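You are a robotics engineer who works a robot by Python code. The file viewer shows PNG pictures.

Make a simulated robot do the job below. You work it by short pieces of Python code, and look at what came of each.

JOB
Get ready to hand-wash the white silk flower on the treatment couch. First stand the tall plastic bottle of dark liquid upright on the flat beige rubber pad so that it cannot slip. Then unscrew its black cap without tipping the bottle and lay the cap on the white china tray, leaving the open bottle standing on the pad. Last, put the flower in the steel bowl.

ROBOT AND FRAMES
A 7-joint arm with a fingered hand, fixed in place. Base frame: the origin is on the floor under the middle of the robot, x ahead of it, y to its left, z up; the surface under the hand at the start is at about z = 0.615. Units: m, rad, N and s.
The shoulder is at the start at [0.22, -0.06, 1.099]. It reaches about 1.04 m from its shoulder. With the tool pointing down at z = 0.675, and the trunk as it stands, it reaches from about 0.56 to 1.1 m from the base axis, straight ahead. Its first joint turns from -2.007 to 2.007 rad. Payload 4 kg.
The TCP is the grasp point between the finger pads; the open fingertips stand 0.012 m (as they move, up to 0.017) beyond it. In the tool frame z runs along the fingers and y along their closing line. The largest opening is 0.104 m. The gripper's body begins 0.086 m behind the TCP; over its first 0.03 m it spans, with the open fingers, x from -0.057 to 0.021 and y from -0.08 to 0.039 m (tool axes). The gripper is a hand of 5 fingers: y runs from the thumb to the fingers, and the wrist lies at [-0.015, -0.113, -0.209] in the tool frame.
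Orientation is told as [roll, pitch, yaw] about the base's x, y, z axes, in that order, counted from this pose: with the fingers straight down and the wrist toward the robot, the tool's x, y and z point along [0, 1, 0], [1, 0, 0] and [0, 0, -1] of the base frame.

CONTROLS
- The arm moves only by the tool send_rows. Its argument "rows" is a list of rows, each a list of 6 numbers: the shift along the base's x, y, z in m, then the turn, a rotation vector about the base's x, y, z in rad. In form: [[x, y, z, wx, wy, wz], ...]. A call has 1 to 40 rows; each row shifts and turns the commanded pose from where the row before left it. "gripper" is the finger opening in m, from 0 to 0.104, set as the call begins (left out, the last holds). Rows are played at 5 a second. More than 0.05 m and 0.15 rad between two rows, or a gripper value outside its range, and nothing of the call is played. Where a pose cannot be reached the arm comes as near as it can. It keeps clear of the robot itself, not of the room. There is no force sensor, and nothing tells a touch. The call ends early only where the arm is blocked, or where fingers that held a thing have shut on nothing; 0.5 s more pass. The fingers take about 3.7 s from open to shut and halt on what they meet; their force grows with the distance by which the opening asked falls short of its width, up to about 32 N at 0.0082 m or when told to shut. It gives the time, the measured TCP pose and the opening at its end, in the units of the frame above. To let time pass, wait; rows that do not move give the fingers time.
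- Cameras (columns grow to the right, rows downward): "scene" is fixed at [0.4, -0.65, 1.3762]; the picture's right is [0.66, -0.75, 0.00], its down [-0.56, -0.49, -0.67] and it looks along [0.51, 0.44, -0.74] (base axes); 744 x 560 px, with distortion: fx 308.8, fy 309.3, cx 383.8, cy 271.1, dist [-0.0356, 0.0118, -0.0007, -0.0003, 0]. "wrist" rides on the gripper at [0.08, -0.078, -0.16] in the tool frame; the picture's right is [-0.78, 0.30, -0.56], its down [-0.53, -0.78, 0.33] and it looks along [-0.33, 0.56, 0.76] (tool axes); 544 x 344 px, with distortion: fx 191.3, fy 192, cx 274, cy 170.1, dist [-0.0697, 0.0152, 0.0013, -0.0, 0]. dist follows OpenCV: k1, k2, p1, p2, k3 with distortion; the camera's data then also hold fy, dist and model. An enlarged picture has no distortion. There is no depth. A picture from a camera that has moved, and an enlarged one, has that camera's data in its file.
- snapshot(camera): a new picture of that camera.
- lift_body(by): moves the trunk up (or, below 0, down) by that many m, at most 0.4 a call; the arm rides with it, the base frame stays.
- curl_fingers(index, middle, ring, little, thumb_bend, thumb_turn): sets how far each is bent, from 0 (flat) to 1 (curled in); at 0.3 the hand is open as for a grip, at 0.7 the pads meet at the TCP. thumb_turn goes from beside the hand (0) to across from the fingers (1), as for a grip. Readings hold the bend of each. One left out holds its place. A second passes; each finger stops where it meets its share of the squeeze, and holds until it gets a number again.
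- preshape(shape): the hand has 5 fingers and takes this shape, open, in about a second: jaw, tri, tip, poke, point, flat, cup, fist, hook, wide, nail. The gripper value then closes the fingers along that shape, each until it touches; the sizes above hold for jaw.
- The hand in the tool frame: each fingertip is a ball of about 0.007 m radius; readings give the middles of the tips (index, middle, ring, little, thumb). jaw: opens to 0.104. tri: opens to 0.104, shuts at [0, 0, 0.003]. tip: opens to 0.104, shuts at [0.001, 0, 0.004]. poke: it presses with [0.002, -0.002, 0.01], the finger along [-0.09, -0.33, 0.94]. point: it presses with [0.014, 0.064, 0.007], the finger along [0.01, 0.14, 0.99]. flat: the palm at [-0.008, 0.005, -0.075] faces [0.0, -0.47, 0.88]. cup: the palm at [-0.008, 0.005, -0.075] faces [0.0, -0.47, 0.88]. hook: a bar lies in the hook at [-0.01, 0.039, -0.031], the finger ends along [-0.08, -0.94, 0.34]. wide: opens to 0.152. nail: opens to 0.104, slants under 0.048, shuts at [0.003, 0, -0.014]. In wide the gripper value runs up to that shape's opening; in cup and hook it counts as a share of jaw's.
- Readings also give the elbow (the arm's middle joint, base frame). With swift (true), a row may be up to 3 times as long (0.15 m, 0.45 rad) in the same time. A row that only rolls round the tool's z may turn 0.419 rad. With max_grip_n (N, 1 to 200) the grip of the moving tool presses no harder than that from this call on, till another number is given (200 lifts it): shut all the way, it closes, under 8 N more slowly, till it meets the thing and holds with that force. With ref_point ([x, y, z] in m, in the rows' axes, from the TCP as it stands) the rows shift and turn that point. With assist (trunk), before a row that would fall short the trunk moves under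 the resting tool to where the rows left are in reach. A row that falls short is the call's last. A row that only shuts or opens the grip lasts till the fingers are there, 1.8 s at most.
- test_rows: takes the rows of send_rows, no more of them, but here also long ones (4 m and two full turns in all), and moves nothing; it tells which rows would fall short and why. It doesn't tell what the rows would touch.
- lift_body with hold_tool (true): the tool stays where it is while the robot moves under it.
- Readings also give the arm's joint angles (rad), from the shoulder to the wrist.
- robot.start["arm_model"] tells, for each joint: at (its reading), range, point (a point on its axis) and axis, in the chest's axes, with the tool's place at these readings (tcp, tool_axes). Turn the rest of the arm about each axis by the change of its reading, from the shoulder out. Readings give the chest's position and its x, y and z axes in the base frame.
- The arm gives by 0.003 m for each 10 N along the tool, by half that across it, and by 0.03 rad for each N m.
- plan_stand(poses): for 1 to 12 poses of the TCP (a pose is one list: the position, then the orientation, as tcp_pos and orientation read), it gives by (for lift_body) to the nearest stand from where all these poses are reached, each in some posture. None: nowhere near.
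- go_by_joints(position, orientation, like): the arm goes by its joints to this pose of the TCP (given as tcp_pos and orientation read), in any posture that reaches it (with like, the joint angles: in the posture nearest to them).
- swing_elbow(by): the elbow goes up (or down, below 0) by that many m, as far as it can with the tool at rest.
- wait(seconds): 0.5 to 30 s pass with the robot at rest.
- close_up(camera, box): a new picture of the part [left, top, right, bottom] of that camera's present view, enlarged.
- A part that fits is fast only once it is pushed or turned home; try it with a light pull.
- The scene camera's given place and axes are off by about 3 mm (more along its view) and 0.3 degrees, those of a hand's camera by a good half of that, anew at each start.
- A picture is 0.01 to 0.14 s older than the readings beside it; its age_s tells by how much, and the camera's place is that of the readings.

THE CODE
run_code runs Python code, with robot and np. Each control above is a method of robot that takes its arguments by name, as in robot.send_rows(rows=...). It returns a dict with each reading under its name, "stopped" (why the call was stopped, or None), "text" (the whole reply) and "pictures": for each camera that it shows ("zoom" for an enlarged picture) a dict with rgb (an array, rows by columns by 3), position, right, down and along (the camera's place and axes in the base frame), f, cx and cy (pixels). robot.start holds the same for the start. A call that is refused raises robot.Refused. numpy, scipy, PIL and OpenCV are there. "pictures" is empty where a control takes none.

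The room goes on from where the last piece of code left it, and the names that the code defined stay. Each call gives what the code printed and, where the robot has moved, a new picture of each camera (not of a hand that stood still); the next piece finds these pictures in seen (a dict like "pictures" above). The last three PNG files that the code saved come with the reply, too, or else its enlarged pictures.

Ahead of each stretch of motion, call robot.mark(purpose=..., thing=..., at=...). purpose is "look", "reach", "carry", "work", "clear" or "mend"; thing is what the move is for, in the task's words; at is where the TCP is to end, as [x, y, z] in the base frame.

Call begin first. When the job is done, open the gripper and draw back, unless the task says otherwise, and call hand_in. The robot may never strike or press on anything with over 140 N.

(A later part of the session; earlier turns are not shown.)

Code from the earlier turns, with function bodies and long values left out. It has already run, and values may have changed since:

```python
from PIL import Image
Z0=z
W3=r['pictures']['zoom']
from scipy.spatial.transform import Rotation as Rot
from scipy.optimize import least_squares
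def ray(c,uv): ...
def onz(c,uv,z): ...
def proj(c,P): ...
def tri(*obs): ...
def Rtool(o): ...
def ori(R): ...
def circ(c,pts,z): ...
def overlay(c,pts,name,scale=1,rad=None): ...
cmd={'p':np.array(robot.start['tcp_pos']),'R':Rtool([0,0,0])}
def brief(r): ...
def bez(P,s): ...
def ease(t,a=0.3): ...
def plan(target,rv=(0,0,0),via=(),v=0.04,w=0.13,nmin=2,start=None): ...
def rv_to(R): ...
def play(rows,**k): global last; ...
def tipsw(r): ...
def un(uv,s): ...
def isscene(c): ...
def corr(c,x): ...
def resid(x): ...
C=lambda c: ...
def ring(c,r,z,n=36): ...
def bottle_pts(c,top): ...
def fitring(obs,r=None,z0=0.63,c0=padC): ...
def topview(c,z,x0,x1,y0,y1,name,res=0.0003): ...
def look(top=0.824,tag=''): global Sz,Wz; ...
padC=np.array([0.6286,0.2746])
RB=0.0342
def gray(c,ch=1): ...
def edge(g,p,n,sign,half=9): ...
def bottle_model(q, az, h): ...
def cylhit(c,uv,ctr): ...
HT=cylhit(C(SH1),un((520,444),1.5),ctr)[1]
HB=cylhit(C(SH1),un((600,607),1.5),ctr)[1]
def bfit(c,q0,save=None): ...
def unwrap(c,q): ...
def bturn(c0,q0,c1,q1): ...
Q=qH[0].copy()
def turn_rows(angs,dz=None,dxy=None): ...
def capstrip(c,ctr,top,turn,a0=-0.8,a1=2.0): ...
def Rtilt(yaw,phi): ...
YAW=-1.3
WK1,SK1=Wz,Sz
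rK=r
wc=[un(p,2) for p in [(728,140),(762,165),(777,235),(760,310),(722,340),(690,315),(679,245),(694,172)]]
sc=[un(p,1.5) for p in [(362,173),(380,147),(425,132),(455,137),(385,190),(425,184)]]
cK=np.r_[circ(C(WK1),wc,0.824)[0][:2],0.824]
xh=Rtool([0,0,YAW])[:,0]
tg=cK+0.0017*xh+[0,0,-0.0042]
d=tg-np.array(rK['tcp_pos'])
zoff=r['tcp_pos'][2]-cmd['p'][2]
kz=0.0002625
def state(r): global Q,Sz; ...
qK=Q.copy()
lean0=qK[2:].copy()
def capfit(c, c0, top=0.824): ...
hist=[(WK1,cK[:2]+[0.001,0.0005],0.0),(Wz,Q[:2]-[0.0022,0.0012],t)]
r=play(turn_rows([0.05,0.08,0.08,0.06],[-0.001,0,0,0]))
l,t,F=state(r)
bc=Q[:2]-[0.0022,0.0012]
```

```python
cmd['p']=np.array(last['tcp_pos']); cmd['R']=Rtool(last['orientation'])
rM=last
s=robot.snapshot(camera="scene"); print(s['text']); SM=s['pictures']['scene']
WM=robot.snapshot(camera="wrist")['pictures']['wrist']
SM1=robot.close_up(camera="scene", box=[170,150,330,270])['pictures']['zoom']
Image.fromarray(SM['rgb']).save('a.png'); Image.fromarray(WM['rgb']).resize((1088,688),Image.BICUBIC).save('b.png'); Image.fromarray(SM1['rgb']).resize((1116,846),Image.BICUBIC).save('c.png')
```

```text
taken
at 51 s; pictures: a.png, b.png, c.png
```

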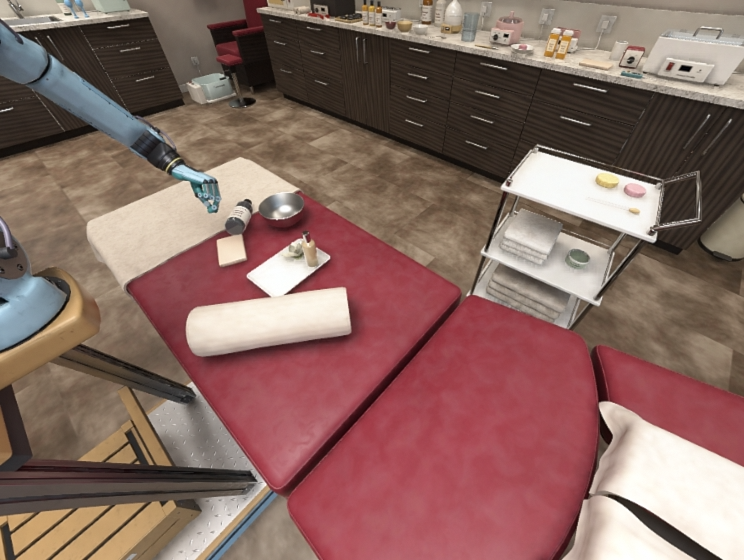

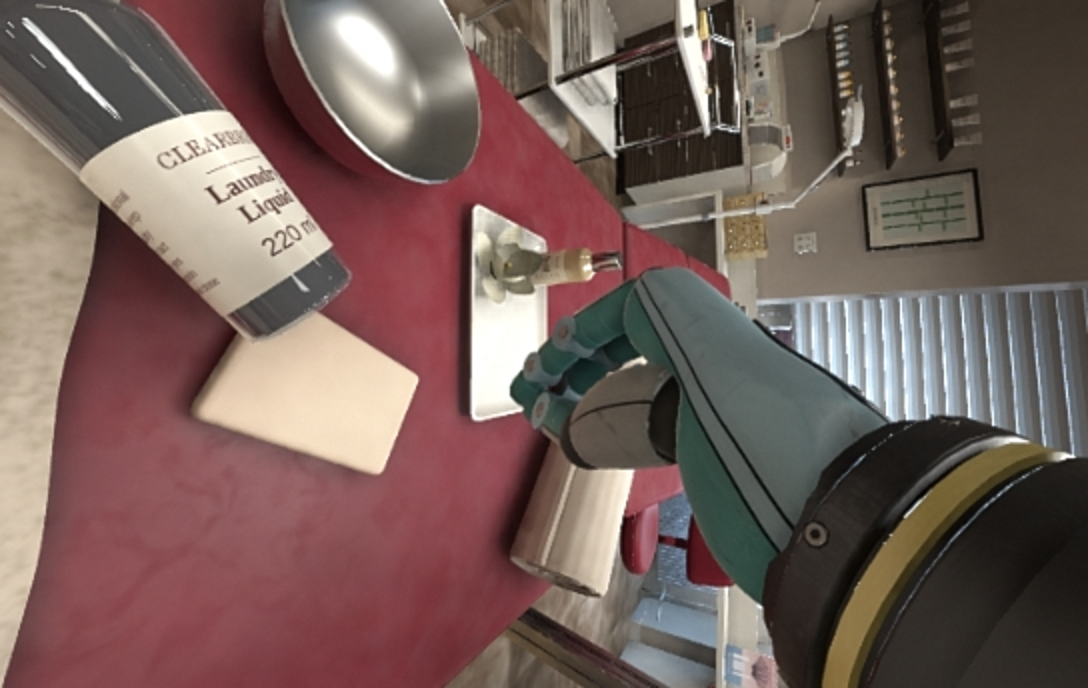

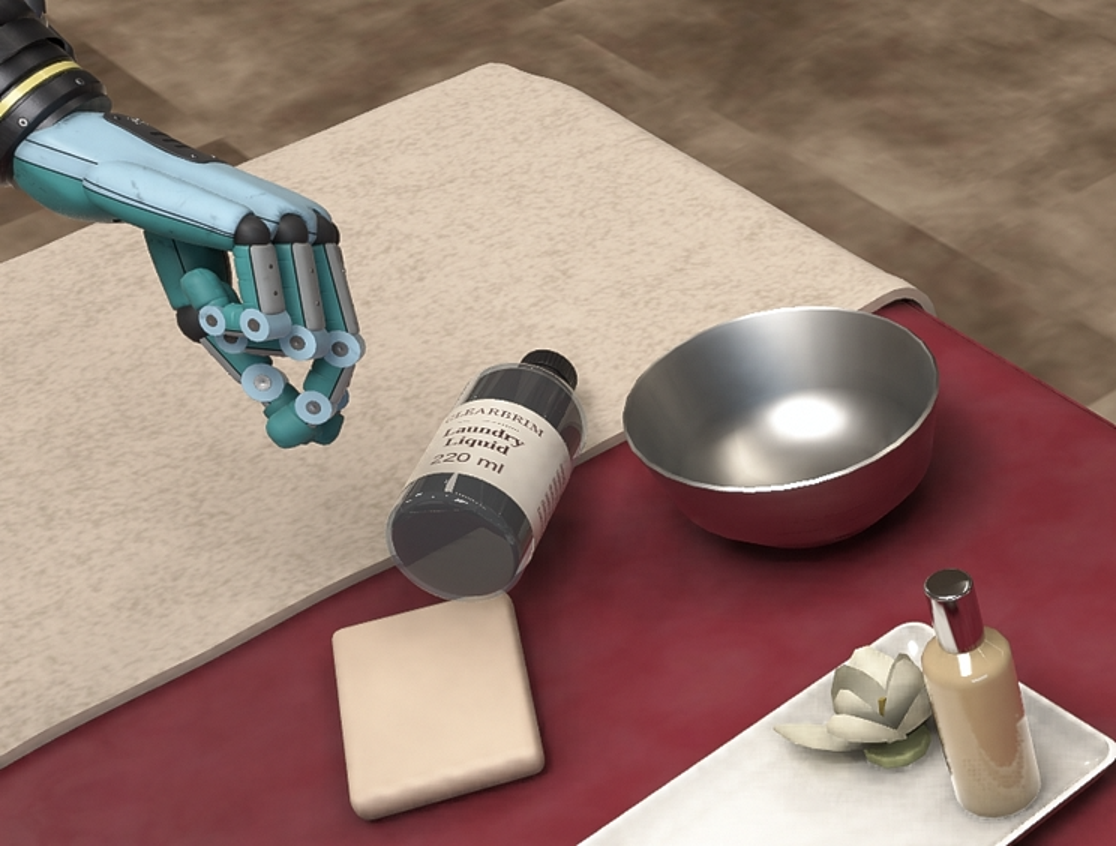

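```python
SM2=robot.close_up(camera="scene", box=[205,190,275,242])['pictures']['zoom']
def frame_of(q):
    a=np.array([np.cos(q[3])*np.cos(q[4]),np.sin(q[3])*np.cos(q[4]),np.sin(q[4])]); u=np.cross([0,0,1],a); u/=np.linalg.norm(u); return np.array(q[:3]),a,u,np.cross(a,u)
def lring(q,h,r,n=120):
    f,a,u,v=frame_of(q); t=np.linspace(0,2*np.pi,n,endpoint=False)[:,None]; return f+a*h+r*(np.cos(t)*u+np.sin(t)*v)
obs=[(SM1,0.003,0.033,[un(p,1.5) for p in [(386,532),(400,570),(435,594),(472,601),(505,592)]]),
(SM1,HB,RB,[un(p,1.5) for p in [(415,480),(440,472),(475,476),(505,492),(530,522)]]),
(SM1,HT,RB,[un(p,1.5) for p in [(455,405),(480,399),(515,403),(545,420),(568,447)]]),
(SM1,0.189,0.0158,[un(p,1.5) for p in [(525,356),(545,350),(567,357),(578,378)]]),
(WM,HB,RB,[un(p,2) for p in [(228,314),(260,296),(295,273),(332,248)]]),
(WM,HT,RB,[un(p,2) for p in [(84,164),(120,140),(170,118),(215,110)]])]
def f(q):
    out=[]
    for c,h,r,pts in obs:
        P=proj(C(c),lring(q,h,r,720))
        out+=[np.linalg.norm(P-np.array(p),axis=1).min() for p in pts]
    return out
sol=least_squares(f,[0.68,0.33,0.667,0.72,-0.07],x_scale=[.01,.01,.01,.1,.1],diff_step=1e-3); qL=sol.x; print(qL,np.round(sol.fun,1))
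fL,aL,uL,vL=frame_of(qL); print('cap end',fL+0.19*aL,'mid',fL+0.07*aL)
pts=np.vstack([lring(qL,h,r,40) for h,r in ((0.002,.033),(HB,RB),(HT,RB),(0.14,.034),(0.19,.0158))])
overlay(C(SM2),pts,'a.png',1.5); overlay(C(WM),pts,'b.png',2)
bowl=fitring([(C(SM1),[un(p,1.5) for p in [(623,412),(660,352),(740,315),(820,307),(900,325),(940,378),(900,445),(820,483),(740,490),(660,468)]]),(C(W3),[(163,150),(190,87),(256,64),(335,97),(377,185),(345,256),(285,274),(205,242)])],z0=0.68,c0=[0.86,0.28])[0]; print('bowl',bowl)
```

```text
[ 0.6804  0.3179  0.6671  0.7852 -0.1133] [0.2 1.2 1.  0.6 0.7 0.2 0.3 0.6 0.4 0.7 1.9 0.1 0.3 0.6 0.7 0.  0.8 0.4
 0.1 0.2 0.3 0.1 1.1 0.1 0.2 1.2 1.4]
cap end [0.814  0.4513 0.6456] mid [0.7296 0.3671 0.6592]
bowl [0.865  0.2783 0.6844 0.085 ]
at 51 s; pictures: a.png, b.png
```

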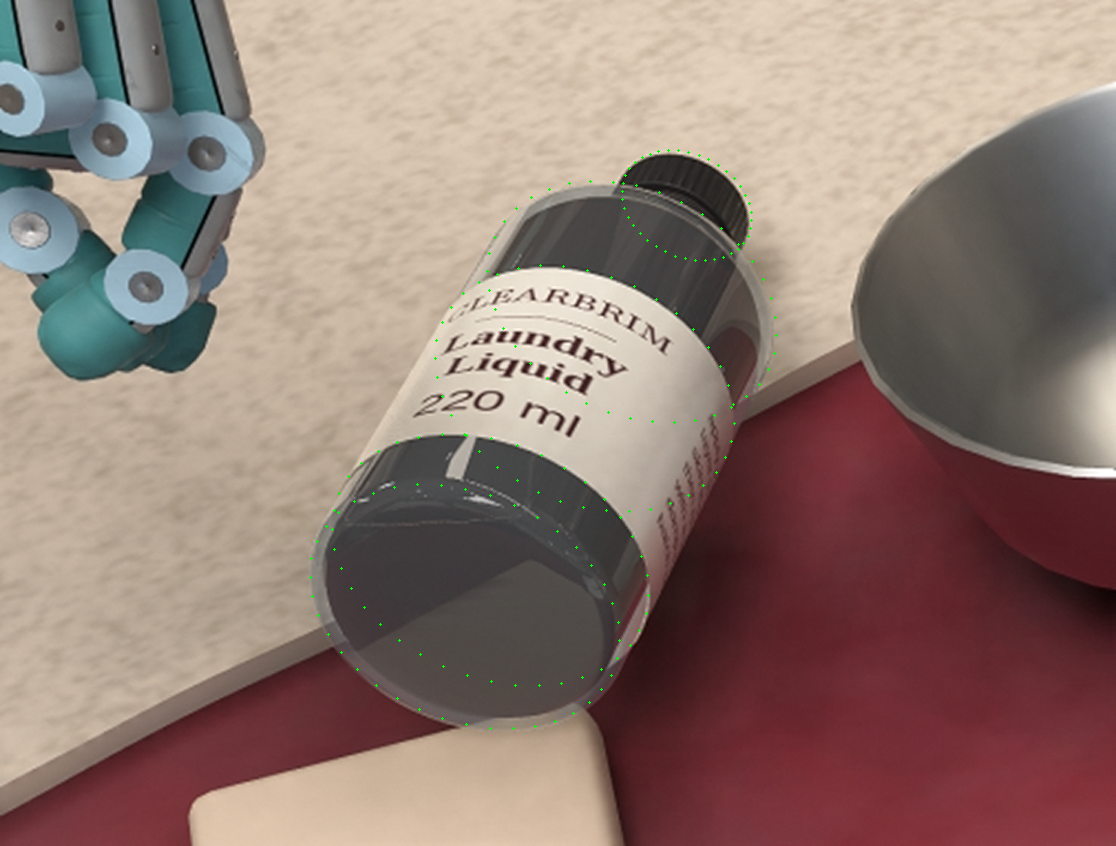

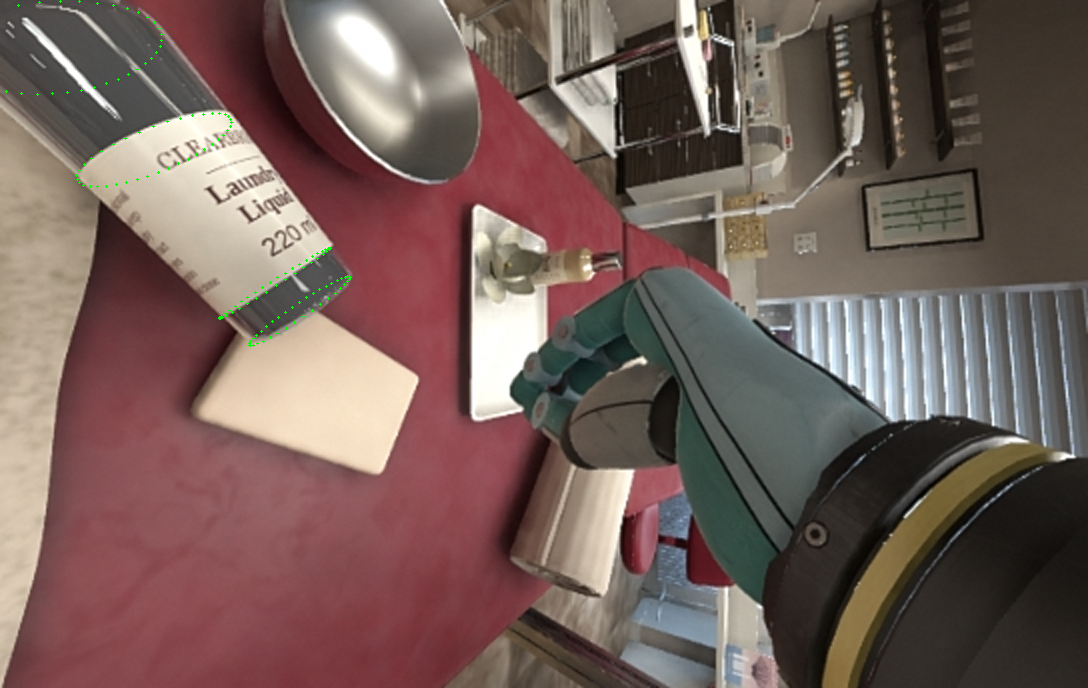

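```python
LAM=np.radians(15)
# frame square to the bottle: x along its axis, z down
Rb=np.stack([aL,-uL,-vL],1); print(np.linalg.det(Rb))
Rrel=Rot.from_rotvec([-np.radians(10),0,0]).as_matrix()@Rot.from_rotvec([0,-LAM,0]).as_matrix()
Rg=Rb@Rrel; print('grip axes',Rg.T,ori(Rg))
HG=0.08; pg=fL+aL*HG+Rg[:,2]*0.005; print(pg)
wr=np.array([-0.015,-0.113,-0.209]); cam=np.array([0.08,-0.078,-0.16])
def R2v(A,B): return list(map(float,Rot.from_matrix(B@A.T).as_rotvec()))
def seg(p0,R0_,p1,R1): return list(map(float,np.array(p1)-p0))+R2v(R0_,R1)
pre=pg-Rg[:,2]*0.07
for az in (0.8,0.4,0.0,-0.4,-0.8,-1.2):
    zz=np.array([np.cos(az),np.sin(az),0]); xx=np.array([0,0,1.]); Ru=np.stack([xx,np.cross(zz,xx),zz],1)@Rrel
    pu=np.r_[padC,0.634+HG]+Ru[:,2]*0.005
    up=pg+[0,0,0.07]
    rows=[seg(cmd['p'],cmd['R'],pre,Rg),seg(pre,Rg,pg,Rg),seg(pg,Rg,up,Rg),seg(up,Rg,pu+[0,0,0.03],Ru),[0,0,-0.03,0,0,0],list(map(float,-Ru[:,2]*0.06))+[0,0,0]]
    print(az,ori(Ru),'wrist',pu+Ru@wr,robot.test_rows(rows=rows)['text'].split('\n')[0])
```

```text
0.9999999999999999
grip axes [[ 0.6902  0.6263 -0.3625]
 [ 0.7101 -0.6826  0.1725]
 [-0.1394 -0.3765 -0.9159]] [-0.3768 -0.1734 -0.7657]
[0.736  0.3722 0.6535]
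0.8 [ 1.309   0.     -0.9453] wrist [0.3995 0.2486 0.7523] would fall short: row 4, 5, 6 (row 4: the arm would meet the robot's body; short by 0.052 m and 0.611 rad; another posture of the arm reaches the last pose; with assist the robot looks for a place from which the rows are in reach)
0.4 [ 1.309   0.     -1.3453] wrist [0.4075 0.3398 0.7523] would fall short: row 4, 5, 6 (row 4: the arm would meet the robot's body; short by 0.048 m and 0.576 rad; another posture of the arm reaches the last pose; with assist the robot looks for a place from which the rows are in reach)
0.0 [ 1.309   0.     -1.7453] wrist [0.4503 0.4208 0.7523] would fall short: row 4, 5, 6 (row 4: the arm would meet the robot's body; short by 0.038 m and 0.489 rad; another posture of the arm reaches the last pose; with assist the robot looks for a place from which the rows are in reach)
-0.4 [ 1.309  -0.     -2.1453] wrist [0.5213 0.4787 0.7523] would fall short: row 4, 5, 6 (row 4: the arm would meet the robot's body; short by 0.022 m and 0.297 rad; another posture of the arm reaches the last pose; with assist the robot looks for a place from which the rows are in reach)
-0.8 [ 1.309   0.     -2.5453] wrist [0.6093 0.5043 0.7523] would fall short: row 4, 5, 6 (row 4: the arm would meet the robot's body; short by 0.027 m and 0.401 rad; another posture of the arm reaches the last pose; with assist the robot looks for a place from which the rows are in reach)
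-1.2 [ 1.309   0.     -2.9453] wrist [0.7002 0.4937 0.7523] would fall short: row 4, 5, 6 (row 4: joint 6, 7 at its end (1 is at the shoulder); short by 0.058 m and 0.942 rad; no clear posture reaches the last pose from here; it does with the tool turned by [0.384, -0.017, 0.349] rad about the base axes; with assist the robot looks for a place from which the rows are in reach)
at 51 s; pictures: scene, wrist
```

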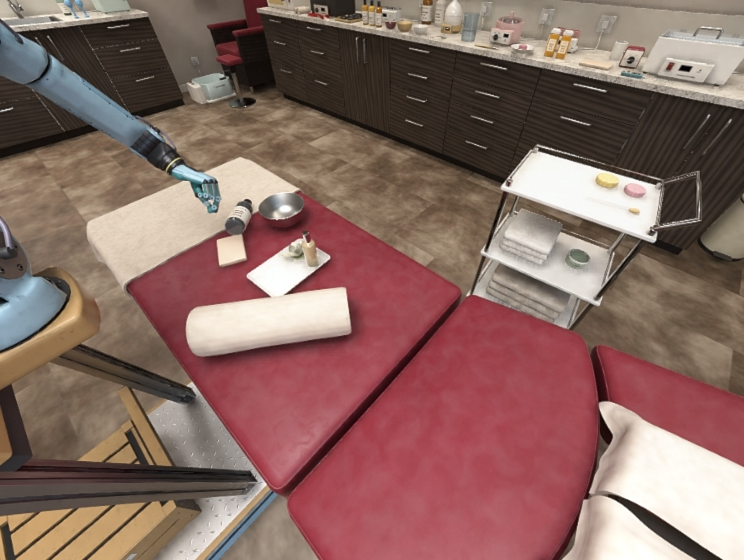

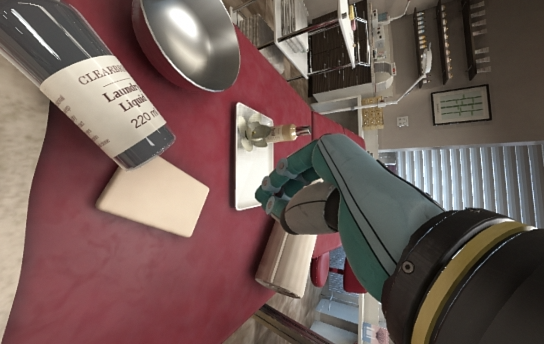

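```python
import re
def short(t):
    t=t.split('\n')[0]; m=re.search(r'row ([\d, ]+) \(row \d+: (.*?); short by ([\d.]+) m and ([\d.]+)',t)
    return 'OK' if t.startswith('every') else (m.groups() if m else t)
for sgn in (1,-1):
  for lam in (20,35):
    Rb=np.stack([sgn*aL,-sgn*uL,-vL],1)
    Rrel=Rot.from_rotvec([-np.radians(10 if sgn>0 else 0),0,0]).as_matrix()@Rot.from_rotvec([0,-sgn*np.radians(lam),0]).as_matrix()
    Rg=Rb@Rrel; pg=fL+aL*HG+Rg[:,2]*0.005; pre=pg-Rg[:,2]*0.07
    for az in ((2.4,2.0,1.6,1.2,0,-0.5) if sgn>0 else (1.6,0.8,0,-0.8,-1.6)):
        zz=np.array([np.cos(az),np.sin(az),0]); xx=np.array([0,0,1.*sgn]); Ru=np.stack([xx,np.cross(zz,xx),zz],1)@Rrel
        pu=np.r_[padC,0.634+HG]+Ru[:,2]*0.005; up=pg+[0,0,0.07]
        rows=[seg(cmd['p'],cmd['R'],pre,Rg),seg(pre,Rg,pg,Rg),seg(pg,Rg,up,Rg),seg(up,Rg,pu+[0,0,0.03],Ru),[0,0,-0.03,0,0,0],list(map(float,-Ru[:,2]*0.06))+[0,0,0]]
        print(sgn,lam,az,'wrist',pu+Ru@wr,short(robot.test_rows(rows=rows)['text']))
```

```text
1 20 2.4 wrist [0.6588 0.0497 0.7697] ('1', 'the arm is stretched', '0.007', '0.0')
1 20 2.0 wrist [0.5688 0.0557 0.7697] ('1', 'the arm is stretched', '0.007', '0.0')
1 20 1.6 wrist [0.4883 0.0962 0.7697] ('1', 'the arm is stretched', '0.007', '0.0')
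1 20 1.2 wrist [0.4299 0.1649 0.7697] ('1', 'the arm is stretched', '0.007', '0.0')
1 20 0 wrist [0.4544 0.4201 0.7697] ('1, 4, 5, 6', 'the arm is stretched', '0.007', '0.0')
1 20 -0.5 wrist [0.5455 0.4858 0.7697] ('1, 4, 5, 6', 'the arm is stretched', '0.007', '0.0')
1 35 2.4 wrist [0.646  0.0664 0.8187] ('1, 2, 3', 'the arm is stretched', '0.059', '0.087')
1 35 2.0 wrist [0.5635 0.0761 0.8187] ('1, 2, 3', 'the arm is stretched', '0.059', '0.087')
1 35 1.6 wrist [0.4913 0.1171 0.8187] ('1, 2, 3', 'the arm is stretched', '0.059', '0.087')
1 35 1.2 wrist [0.4408 0.183  0.8187] ('1, 2, 3', 'the arm is stretched', '0.059', '0.087')
1 35 0 wrist [0.4752 0.4164 0.8187] ('1, 2, 3, 4, 5, 6', 'the arm is stretched', '0.059', '0.087')
1 35 -0.5 wrist [0.5619 0.4726 0.8187] ('1, 2, 3, 4, 6', 'the arm is stretched', '0.059', '0.087')
-1 20 1.6 wrist [0.747  0.0914 0.7979] ('1, 2, 3, 5, 6', 'the arm is stretched', '0.017', '0.262')
-1 20 0.8 wrist [0.5797 0.062  0.7979] ('1, 2, 3', 'the arm is stretched', '0.017', '0.262')
-1 20 0 wrist [0.442  0.1616 0.7979] ('1, 2, 3', 'the arm is stretched', '0.017', '0.262')
-1 20 -0.8 wrist [0.4176 0.3297 0.7979] ('1, 2, 3', 'the arm is stretched', '0.017', '0.262')
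-1 20 -1.6 wrist [0.5211 0.4644 0.7979] ('1, 2, 3', 'the arm is stretched', '0.017', '0.262')
-1 35 1.6 wrist [0.7462 0.1195 0.8433] ('1, 2, 3, 4', 'the arm is stretched', '0.042', '0.593')
-1 35 0.8 wrist [0.5992 0.0822 0.8433] ('1, 2, 3, 4', 'the arm is stretched', '0.042', '0.593')
-1 35 0 wrist [0.4701 0.1616 0.8433] ('1, 2, 3, 4', 'the arm is stretched', '0.042', '0.593')
-1 35 -0.8 wrist [0.4371 0.3096 0.8433] ('1, 2, 3, 4', 'the arm is stretched', '0.042', '0.593')
-1 35 -1.6 wrist [0.5203 0.4363 0.8433] ('1, 2, 3, 4', 'the arm is stretched', '0.042', '0.593')
at 51 s; pictures: scene, wrist
```

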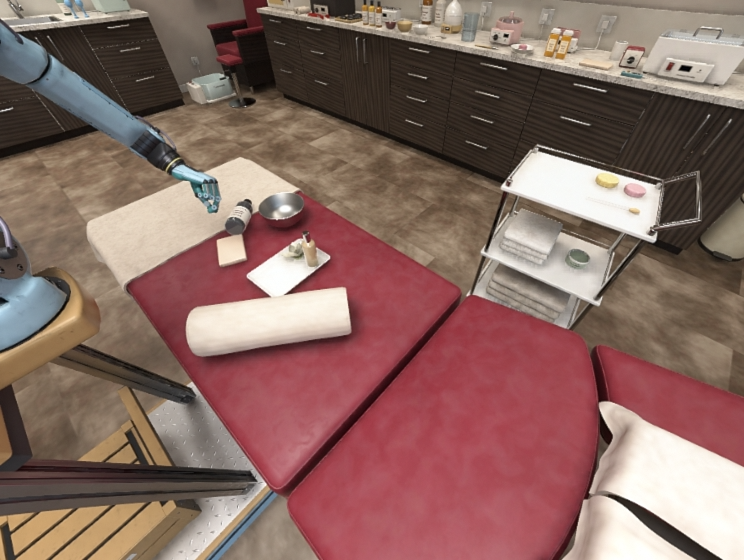

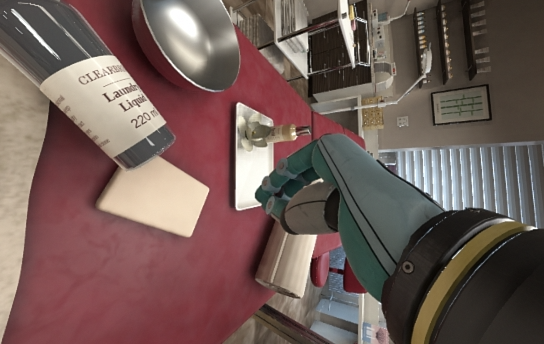

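```python
Rb=np.stack([aL,-uL,-vL],1)
Rrel=Rot.from_rotvec([-np.radians(10),0,0]).as_matrix()@Rot.from_rotvec([0,-np.radians(14),0]).as_matrix()
Rg=Rb@Rrel; HG=0.085; pg=fL+aL*HG+Rg[:,2]*0.005; pre=pg-Rg[:,2]*0.06
for az in (1.2,1.35,1.5):
    zz=np.array([np.cos(az),np.sin(az),0]); xx=np.array([0,0,1.]); Ru=np.stack([xx,np.cross(zz,xx),zz],1)@Rrel
    pu=np.r_[padC,0.634+HG]+Ru[:,2]*0.005; up=pg+[-0.01,-0.01,0.06]
    rows=[seg(cmd['p'],cmd['R'],pre,Rg),seg(pre,Rg,pg,Rg),seg(pg,Rg,up,Rg),seg(up,Rg,pu+[0,0,0.03],Ru),[0,0,-0.03,0,0,0],[0,0,0.13,0,0,0]]
    print(az,pu+Ru@wr,short(robot.test_rows(rows=rows)['text']))
print('roll',onz(C(Z0),(268,392),0.70),onz(C(Z0),(690,336),0.70),onz(C(Z0),(270,530),0.63))
robot.mark(purpose="mend",thing="tall plastic bottle of dark liquid",at=[float(v) for v in pg])
brief(robot.preshape(shape="jaw"))
r=play(plan(pre,rv_to(Rg),via=[pre-Rg[:,2]*0.04+[-0.03,-0.03,0.02]],v=0.035),gripper=0.088)
WN=r['pictures']['wrist'] if 'wrist' in r['pictures'] else robot.snapshot(camera='wrist')['pictures']['wrist']
SN=robot.close_up(camera="scene", box=[190,150,310,260])['pictures']['zoom']
overlay(C(WN),np.vstack([pts,ring(bowl,bowl[3],bowl[2],60)]),'b.png',2); overlay(C(SN),pts,'c.png',1.5)
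```

```text
1.2 [0.4274 0.1609 0.7538] OK
1.35 [0.4467 0.1321 0.7538] OK
1.5 [0.47   0.1065 0.7538] OK
roll [0.4242 0.0505 0.7   ] [ 0.7386 -0.2036  0.7   ] [ 0.353  -0.0309  0.63  ]
{'stopped': None, 't': 52.2, 'tcp_pos': [0.6282, 0.2689, 0.8012], 'orientation': [-0.525, -0.003, -0.592], 'finger_gap': 0.0965, 'bend': [0.33, 0.31, 0.37, 0.41, 0.35, 0.99], 'fingertips': [[0.0075, 0.0539, 0.0054], [-0.0116, 0.0584, 0.0046], [-0.0274, 0.049, 0.0021], [-0.0431, 0.0481, -0.0143], [-0.0004, -0.0569, 0.0023]], 'joint angles': [-1.141, 1.018, -0.332, 1.651, -0.49, 0.993, 1.688], 'elbow': [0.3897, 0.2826, 1.2881]}
{'stopped': None, 't': 54.8, 'tcp_pos': [0.7464, 0.3989, 0.7077], 'orientation': [-0.366, -0.175, -0.758], 'finger_gap': 0.0865, 'bend': [0.36, 0.36, 0.36, 0.36, 0.37, 0.98], 'fingertips': [[0.0051, 0.0505, 0.0041], [-0.0115, 0.0511, 0.0038], [-0.027, 0.0524, -0.0001], [-0.0433, 0.0521, -0.0156], [0.0, -0.052, 0.003]], 'joint angles': [-1.021, 1.576, -0.367, 0.613, -0.389, 1.447, 1.745], 'elbow': [0.4518, 0.2956, 1.0604]}
cmd [0.7472 0.3977 0.7082] [-0.3594 -0.1734 -0.7657]
at 55 s; pictures: scene, wrist, b.png, c.png
```

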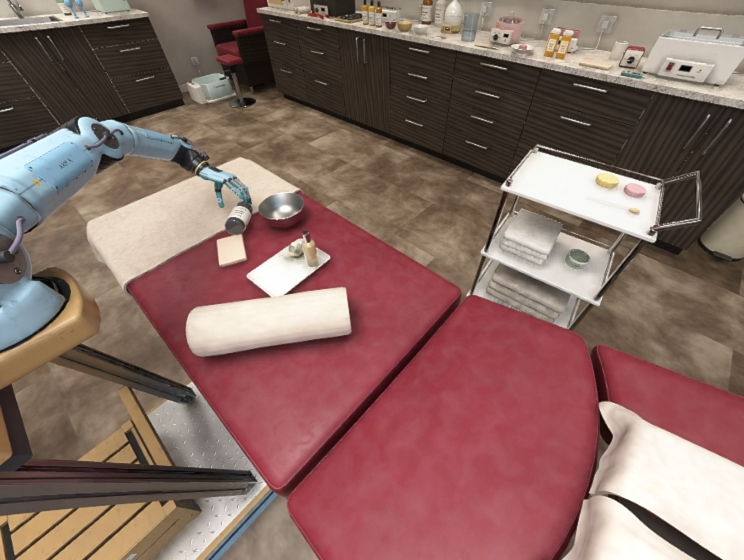

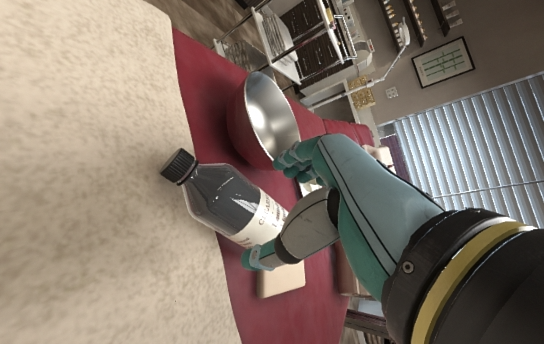

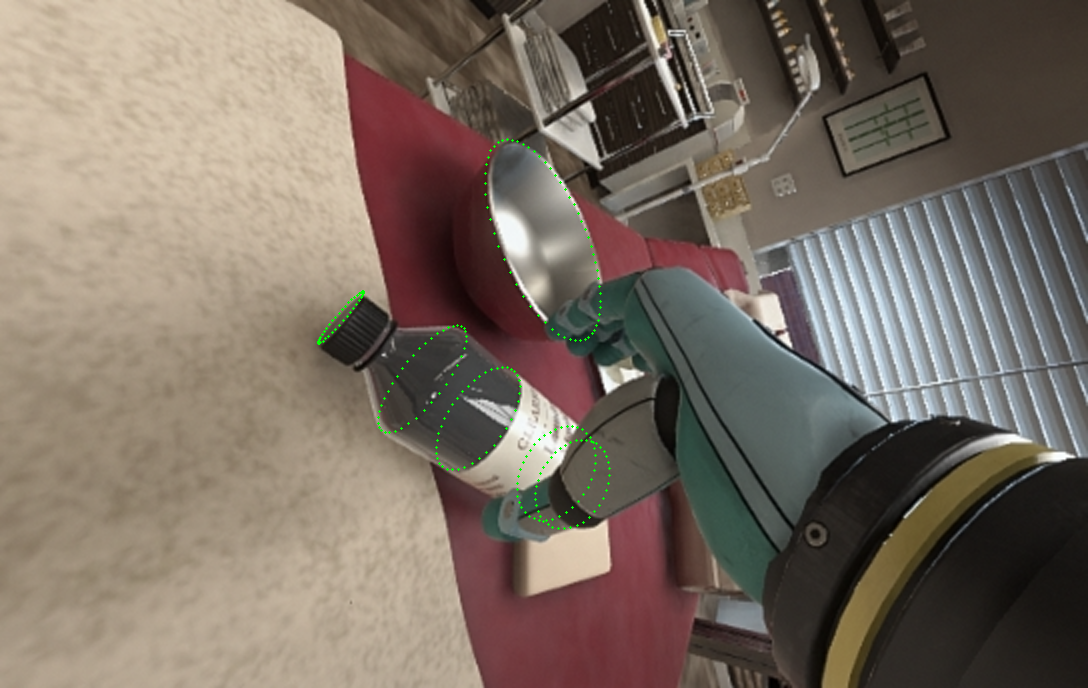

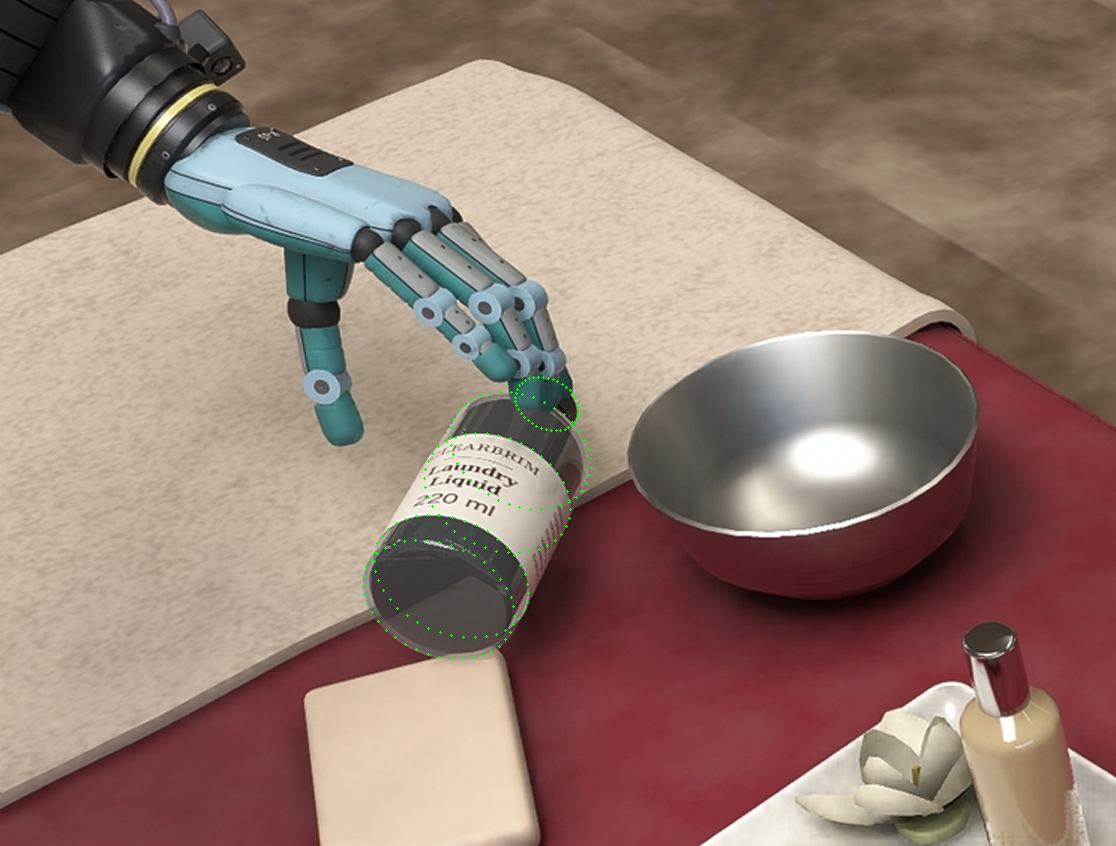

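```python
print(last['text'])
WN1=robot.close_up(camera="wrist", box=[150,135,240,195])['pictures']['zoom']
WN2=robot.close_up(camera="wrist", box=[150,135,310,260])['pictures']['zoom']
Image.fromarray((255*(WN1['rgb']/255.)**0.7).astype(np.uint8)).resize((1088,692),Image.BICUBIC).save('a.png')
robot.mark(purpose="mend",thing="tall plastic bottle of dark liquid",at=[float(v) for v in pg])
r=play(plan(pg+[0.0008,-0.001,0.0005],v=0.016))
r=play([[0]*6],gripper=0.0,max_grip_n=22); rO=r
WO=robot.snapshot(camera='wrist')['pictures']['wrist']
SO=robot.close_up(camera="scene", box=[190,150,310,260])['pictures']['zoom']
overlay(C(WO),np.vstack([pts,ring(bowl,bowl[3],bowl[2],60)]),'b.png',2); overlay(C(SO),pts,'c.png',1.5)
```

```text
t: 54.8
tcp_pos: [0.7464, 0.3989, 0.7077]
orientation: [-0.366, -0.175, -0.758]
finger_gap: 0.0865
shape: jaw
bend: [0.36, 0.36, 0.36, 0.36, 0.37, 0.98]
fingertips: [[0.0051, 0.0505, 0.0041], [-0.0115, 0.0511, 0.0038], [-0.027, 0.0524, -0.0001], [-0.0433, 0.0521, -0.0156], [0.0, -0.052, 0.003]]
joint angles: [-1.021, 1.576, -0.367, 0.613, -0.389, 1.447, 1.745]
elbow: [0.4518, 0.2956, 1.0604]
joints allow a turn about the tool's z of: [0.0, -2.967]
trunk travel left (down, up): [-0.634, 0.276]
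chest position: [0.2225, 0.0012, 1.0974]
chest axes: [[1.0, 0.0001, -0.001], [-0.0001, 1.0, -0.0009], [0.001, 0.0009, 1.0]]
{'stopped': None, 't': 56.4, 'tcp_pos': [0.7393, 0.3726, 0.6521], 'orientation': [-0.365, -0.172, -0.759], 'finger_gap': 0.0865, 'bend': [0.36, 0.36, 0.36, 0.36, 0.37, 0.98], 'fingertips': [[0.0051, 0.0505, 0.0041], [-0.0115, 0.0511, 0.0038], [-0.027, 0.0524, -0.0001], [-0.0433, 0.0521, -0.0156], [0.0, -0.052, 0.003]], 'joint angles': [-1.023, 1.627, -0.368, 0.67, -0.384, 1.353, 1.799], 'elbow': [0.4537, 0.2919, 1.0411]}
cmd [0.7403 0.3748 0.6534] [-0.3594 -0.1734 -0.7657]
{'stopped': None, 't': 58.4, 'tcp_pos': [0.7392, 0.3727, 0.6518], 'orientation': [-0.36, -0.173, -0.762], 'finger_gap': 0.0555, 'bend': [0.49, 0.48, 0.48, 0.53, 0.49, 0.99], 'fingertips': [[0.0063, 0.0347, 0.0041], [-0.0106, 0.0353, 0.0033], [-0.0276, 0.0363, 0.0001], [-0.0411, 0.0314, -0.0116], [0.0013, -0.0397, 0.0032]], 'joint angles': [-1.025, 1.625, -0.37, 0.677, -0.384, 1.349, 1.805], 'elbow': [0.4529, 0.2938, 1.0403]}
cmd [0.7403 0.3748 0.6534] [-0.3594 -0.1734 -0.7657]
at 58 s; pictures: scene, wrist, a.png, b.png, c.png
```

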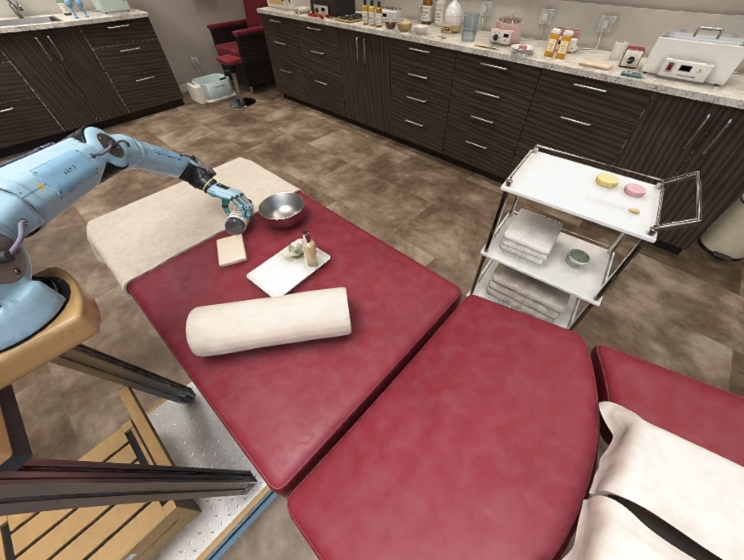

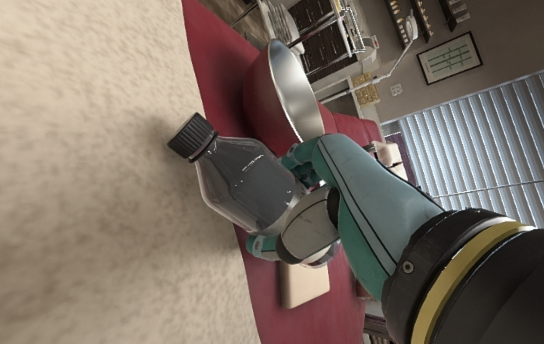

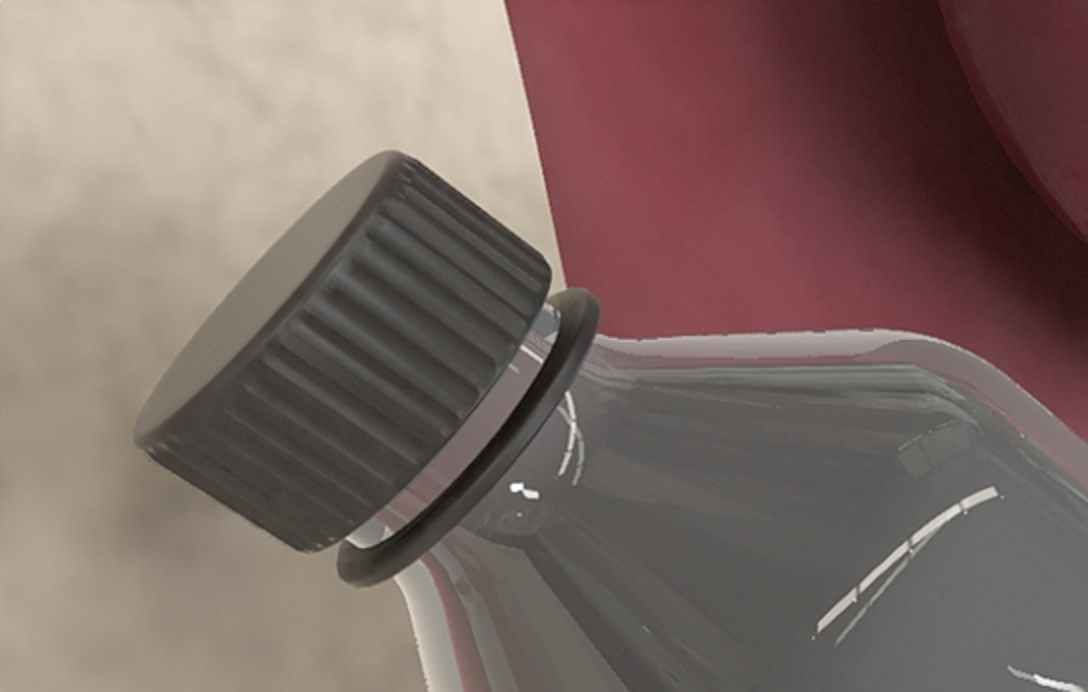

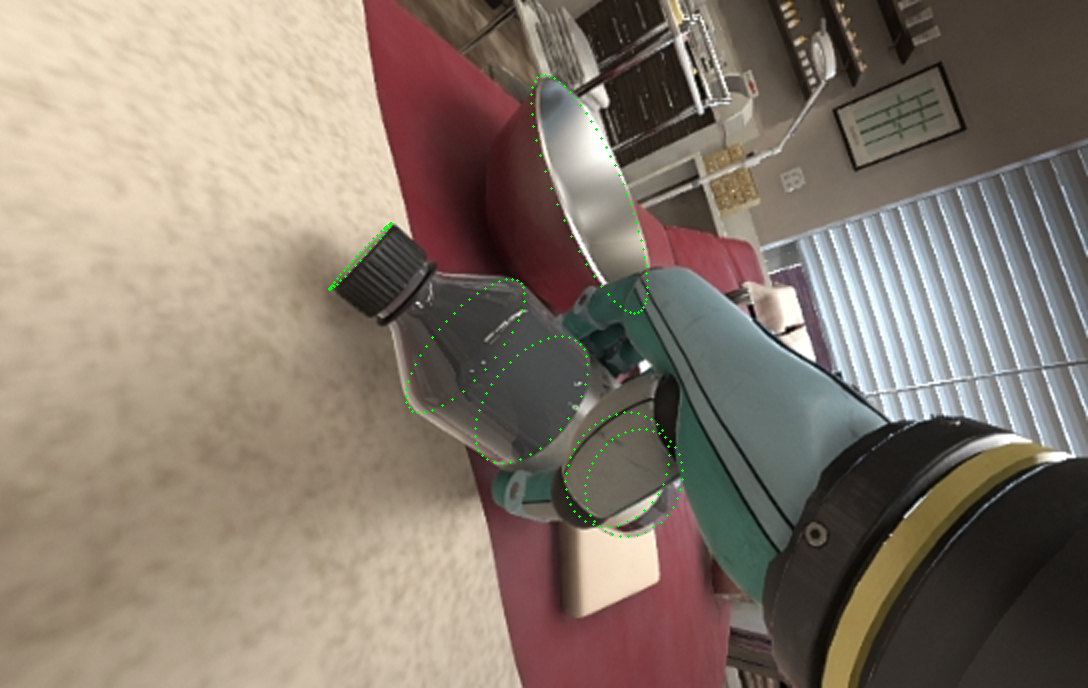

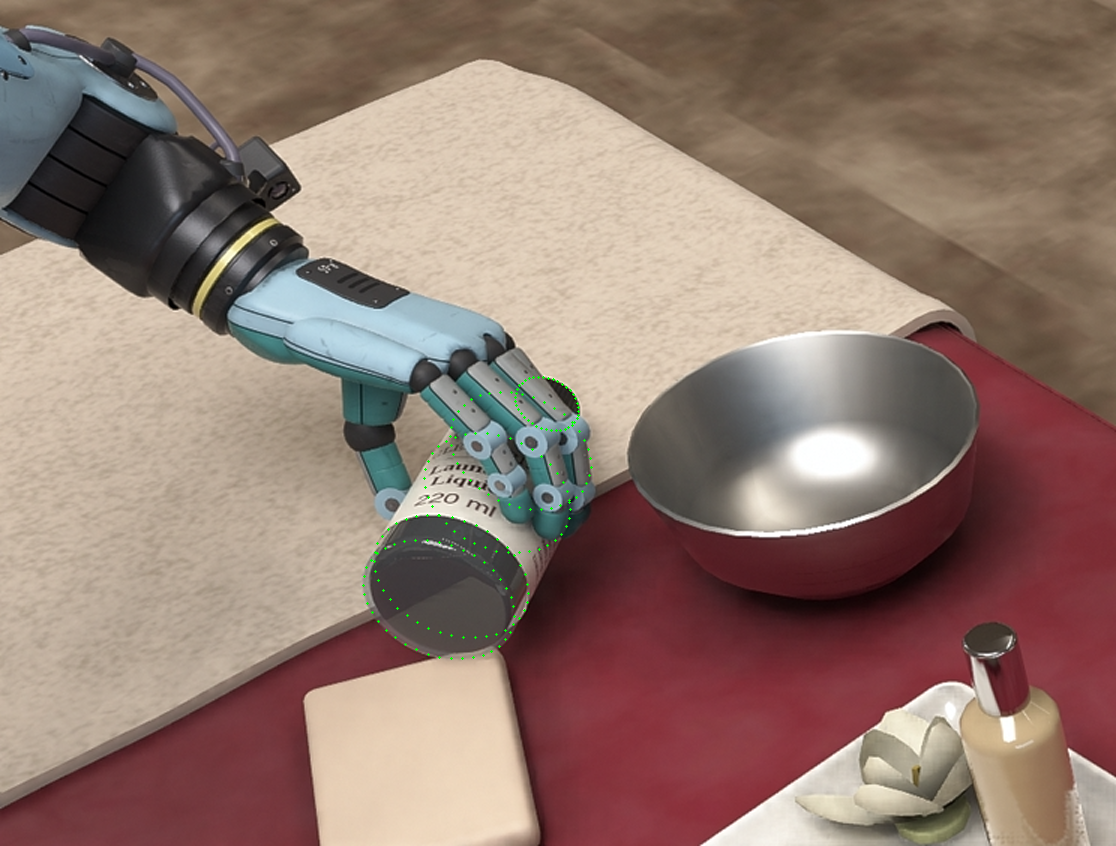

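```python
def path2(target,R1,via,n,r0=0.0,r1=1.0):
    ps=cmd['p']; ss=np.linspace(0,1,201); P=np.array([bez([ps,*via,target],s) for s in ss])
    L=np.r_[0,np.cumsum(np.linalg.norm(np.diff(P,axis=0),axis=1))]; ts=np.linspace(0,1,n+1)
    e=np.array([ease(t) for t in ts]); er=np.array([ease(float(np.clip((t-r0)/(r1-r0),0,1)),0.2) for t in ts])
    Qp=np.array([[np.interp(x*L[-1],L,P[:,k]) for k in range(3)] for x in e]); rv=rv_to(R1) if np.ndim(R1)==2 else np.array(R1,float)
    rows=[list(map(float,np.r_[Qp[i+1]-Qp[i],rv*(er[i+1]-er[i])])) for i in range(n)]
    return rows,Qp,[Rot.from_rotvec(rv*x).as_matrix()@cmd['R'] for x in er]
Rm=Rtool(rO['orientation']); footT=Rm.T@(fL-np.array(rO['tcp_pos'])); axT=Rm.T@aL; print(footT,axT)
az=1.2; zz=np.array([np.cos(az),np.sin(az),0]); xx=np.array([0,0,1.]); Ru=np.stack([xx,np.cross(zz,xx),zz],1)@Rrel
pu=np.r_[padC,0.634]-Ru@footT; print(pu)
s=cmd['p'].copy()
rows,Qp,Rs=path2(pu+[0,0,0.014],Ru,[s+[0,0,0.08],s+[-0.03,-0.03,0.12],pu+[0.01,0.01,0.05]],22,0.17,0.97)
print([round(float((p+R@footT)[2]-0.034*np.sqrt(1-min(1,(R@axT)[2]**2))),3) for p,R in zip(Qp,Rs)], np.abs(np.linalg.norm(np.array(rows)[:,3:],axis=1)).max())
t=short(robot.test_rows(rows=rows)['text']); print(t)
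if t=='OK':
    robot.mark(purpose="mend",thing="tall plastic bottle of dark liquid",at=[float(v) for v in pu])
    r=play(rows); rP=r
    WP=robot.snapshot(camera='wrist')['pictures']['wrist']
    SP=robot.close_up(camera="scene", box=[170,180,280,290])['pictures']['zoom']
    Rm=Rtool(r['orientation']); fP=np.array(r['tcp_pos'])+Rm@footT; aP=Rm@axT; print(fP,aP)
    overlay(C(WP),bottle_pts(fP,fP[2]+0.1903),'b.png',2); overlay(C(SP),bottle_pts(fP,fP[2]+0.1903),'c.png',1.5)
```

```text
[-0.0807 -0.002   0.0134] [ 0.9703  0.0036 -0.2419]
[0.6336 0.2791 0.7155]
[0.635, 0.636, 0.639, 0.644, 0.652, 0.659, 0.666, 0.672, 0.675, 0.678, 0.68, 0.68, 0.68, 0.678, 0.675, 0.672, 0.667, 0.662, 0.658, 0.654, 0.651, 0.649, 0.648] 0.12230488382260793
OK
{'stopped': None, 't': 64.1, 'tcp_pos': [0.6343, 0.2792, 0.7282], 'orientation': [1.326, -0.003, -0.548], 'finger_gap': 0.0546, 'bend': [0.5, 0.49, 0.48, 0.53, 0.5, 1.0], 'fingertips': [[0.0056, 0.0345, 0.0043], [-0.0106, 0.0353, 0.0033], [-0.0276, 0.0363, 0.0001], [-0.0431, 0.0325, -0.0114], [-0.0014, -0.0391, 0.0027]], 'joint angles': [-1.548, 1.646, -0.572, 2.157, 0.792, -1.251, 2.295], 'elbow': [0.2524, 0.361, 1.0333]}
cmd [0.6336 0.2791 0.7295] [ 1.3265  0.     -0.5453]
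[0.6294 0.2745 0.6467] [0.0008 0.0001 1.    ]
at 64 s; pictures: scene, wrist, b.png, c.png
```

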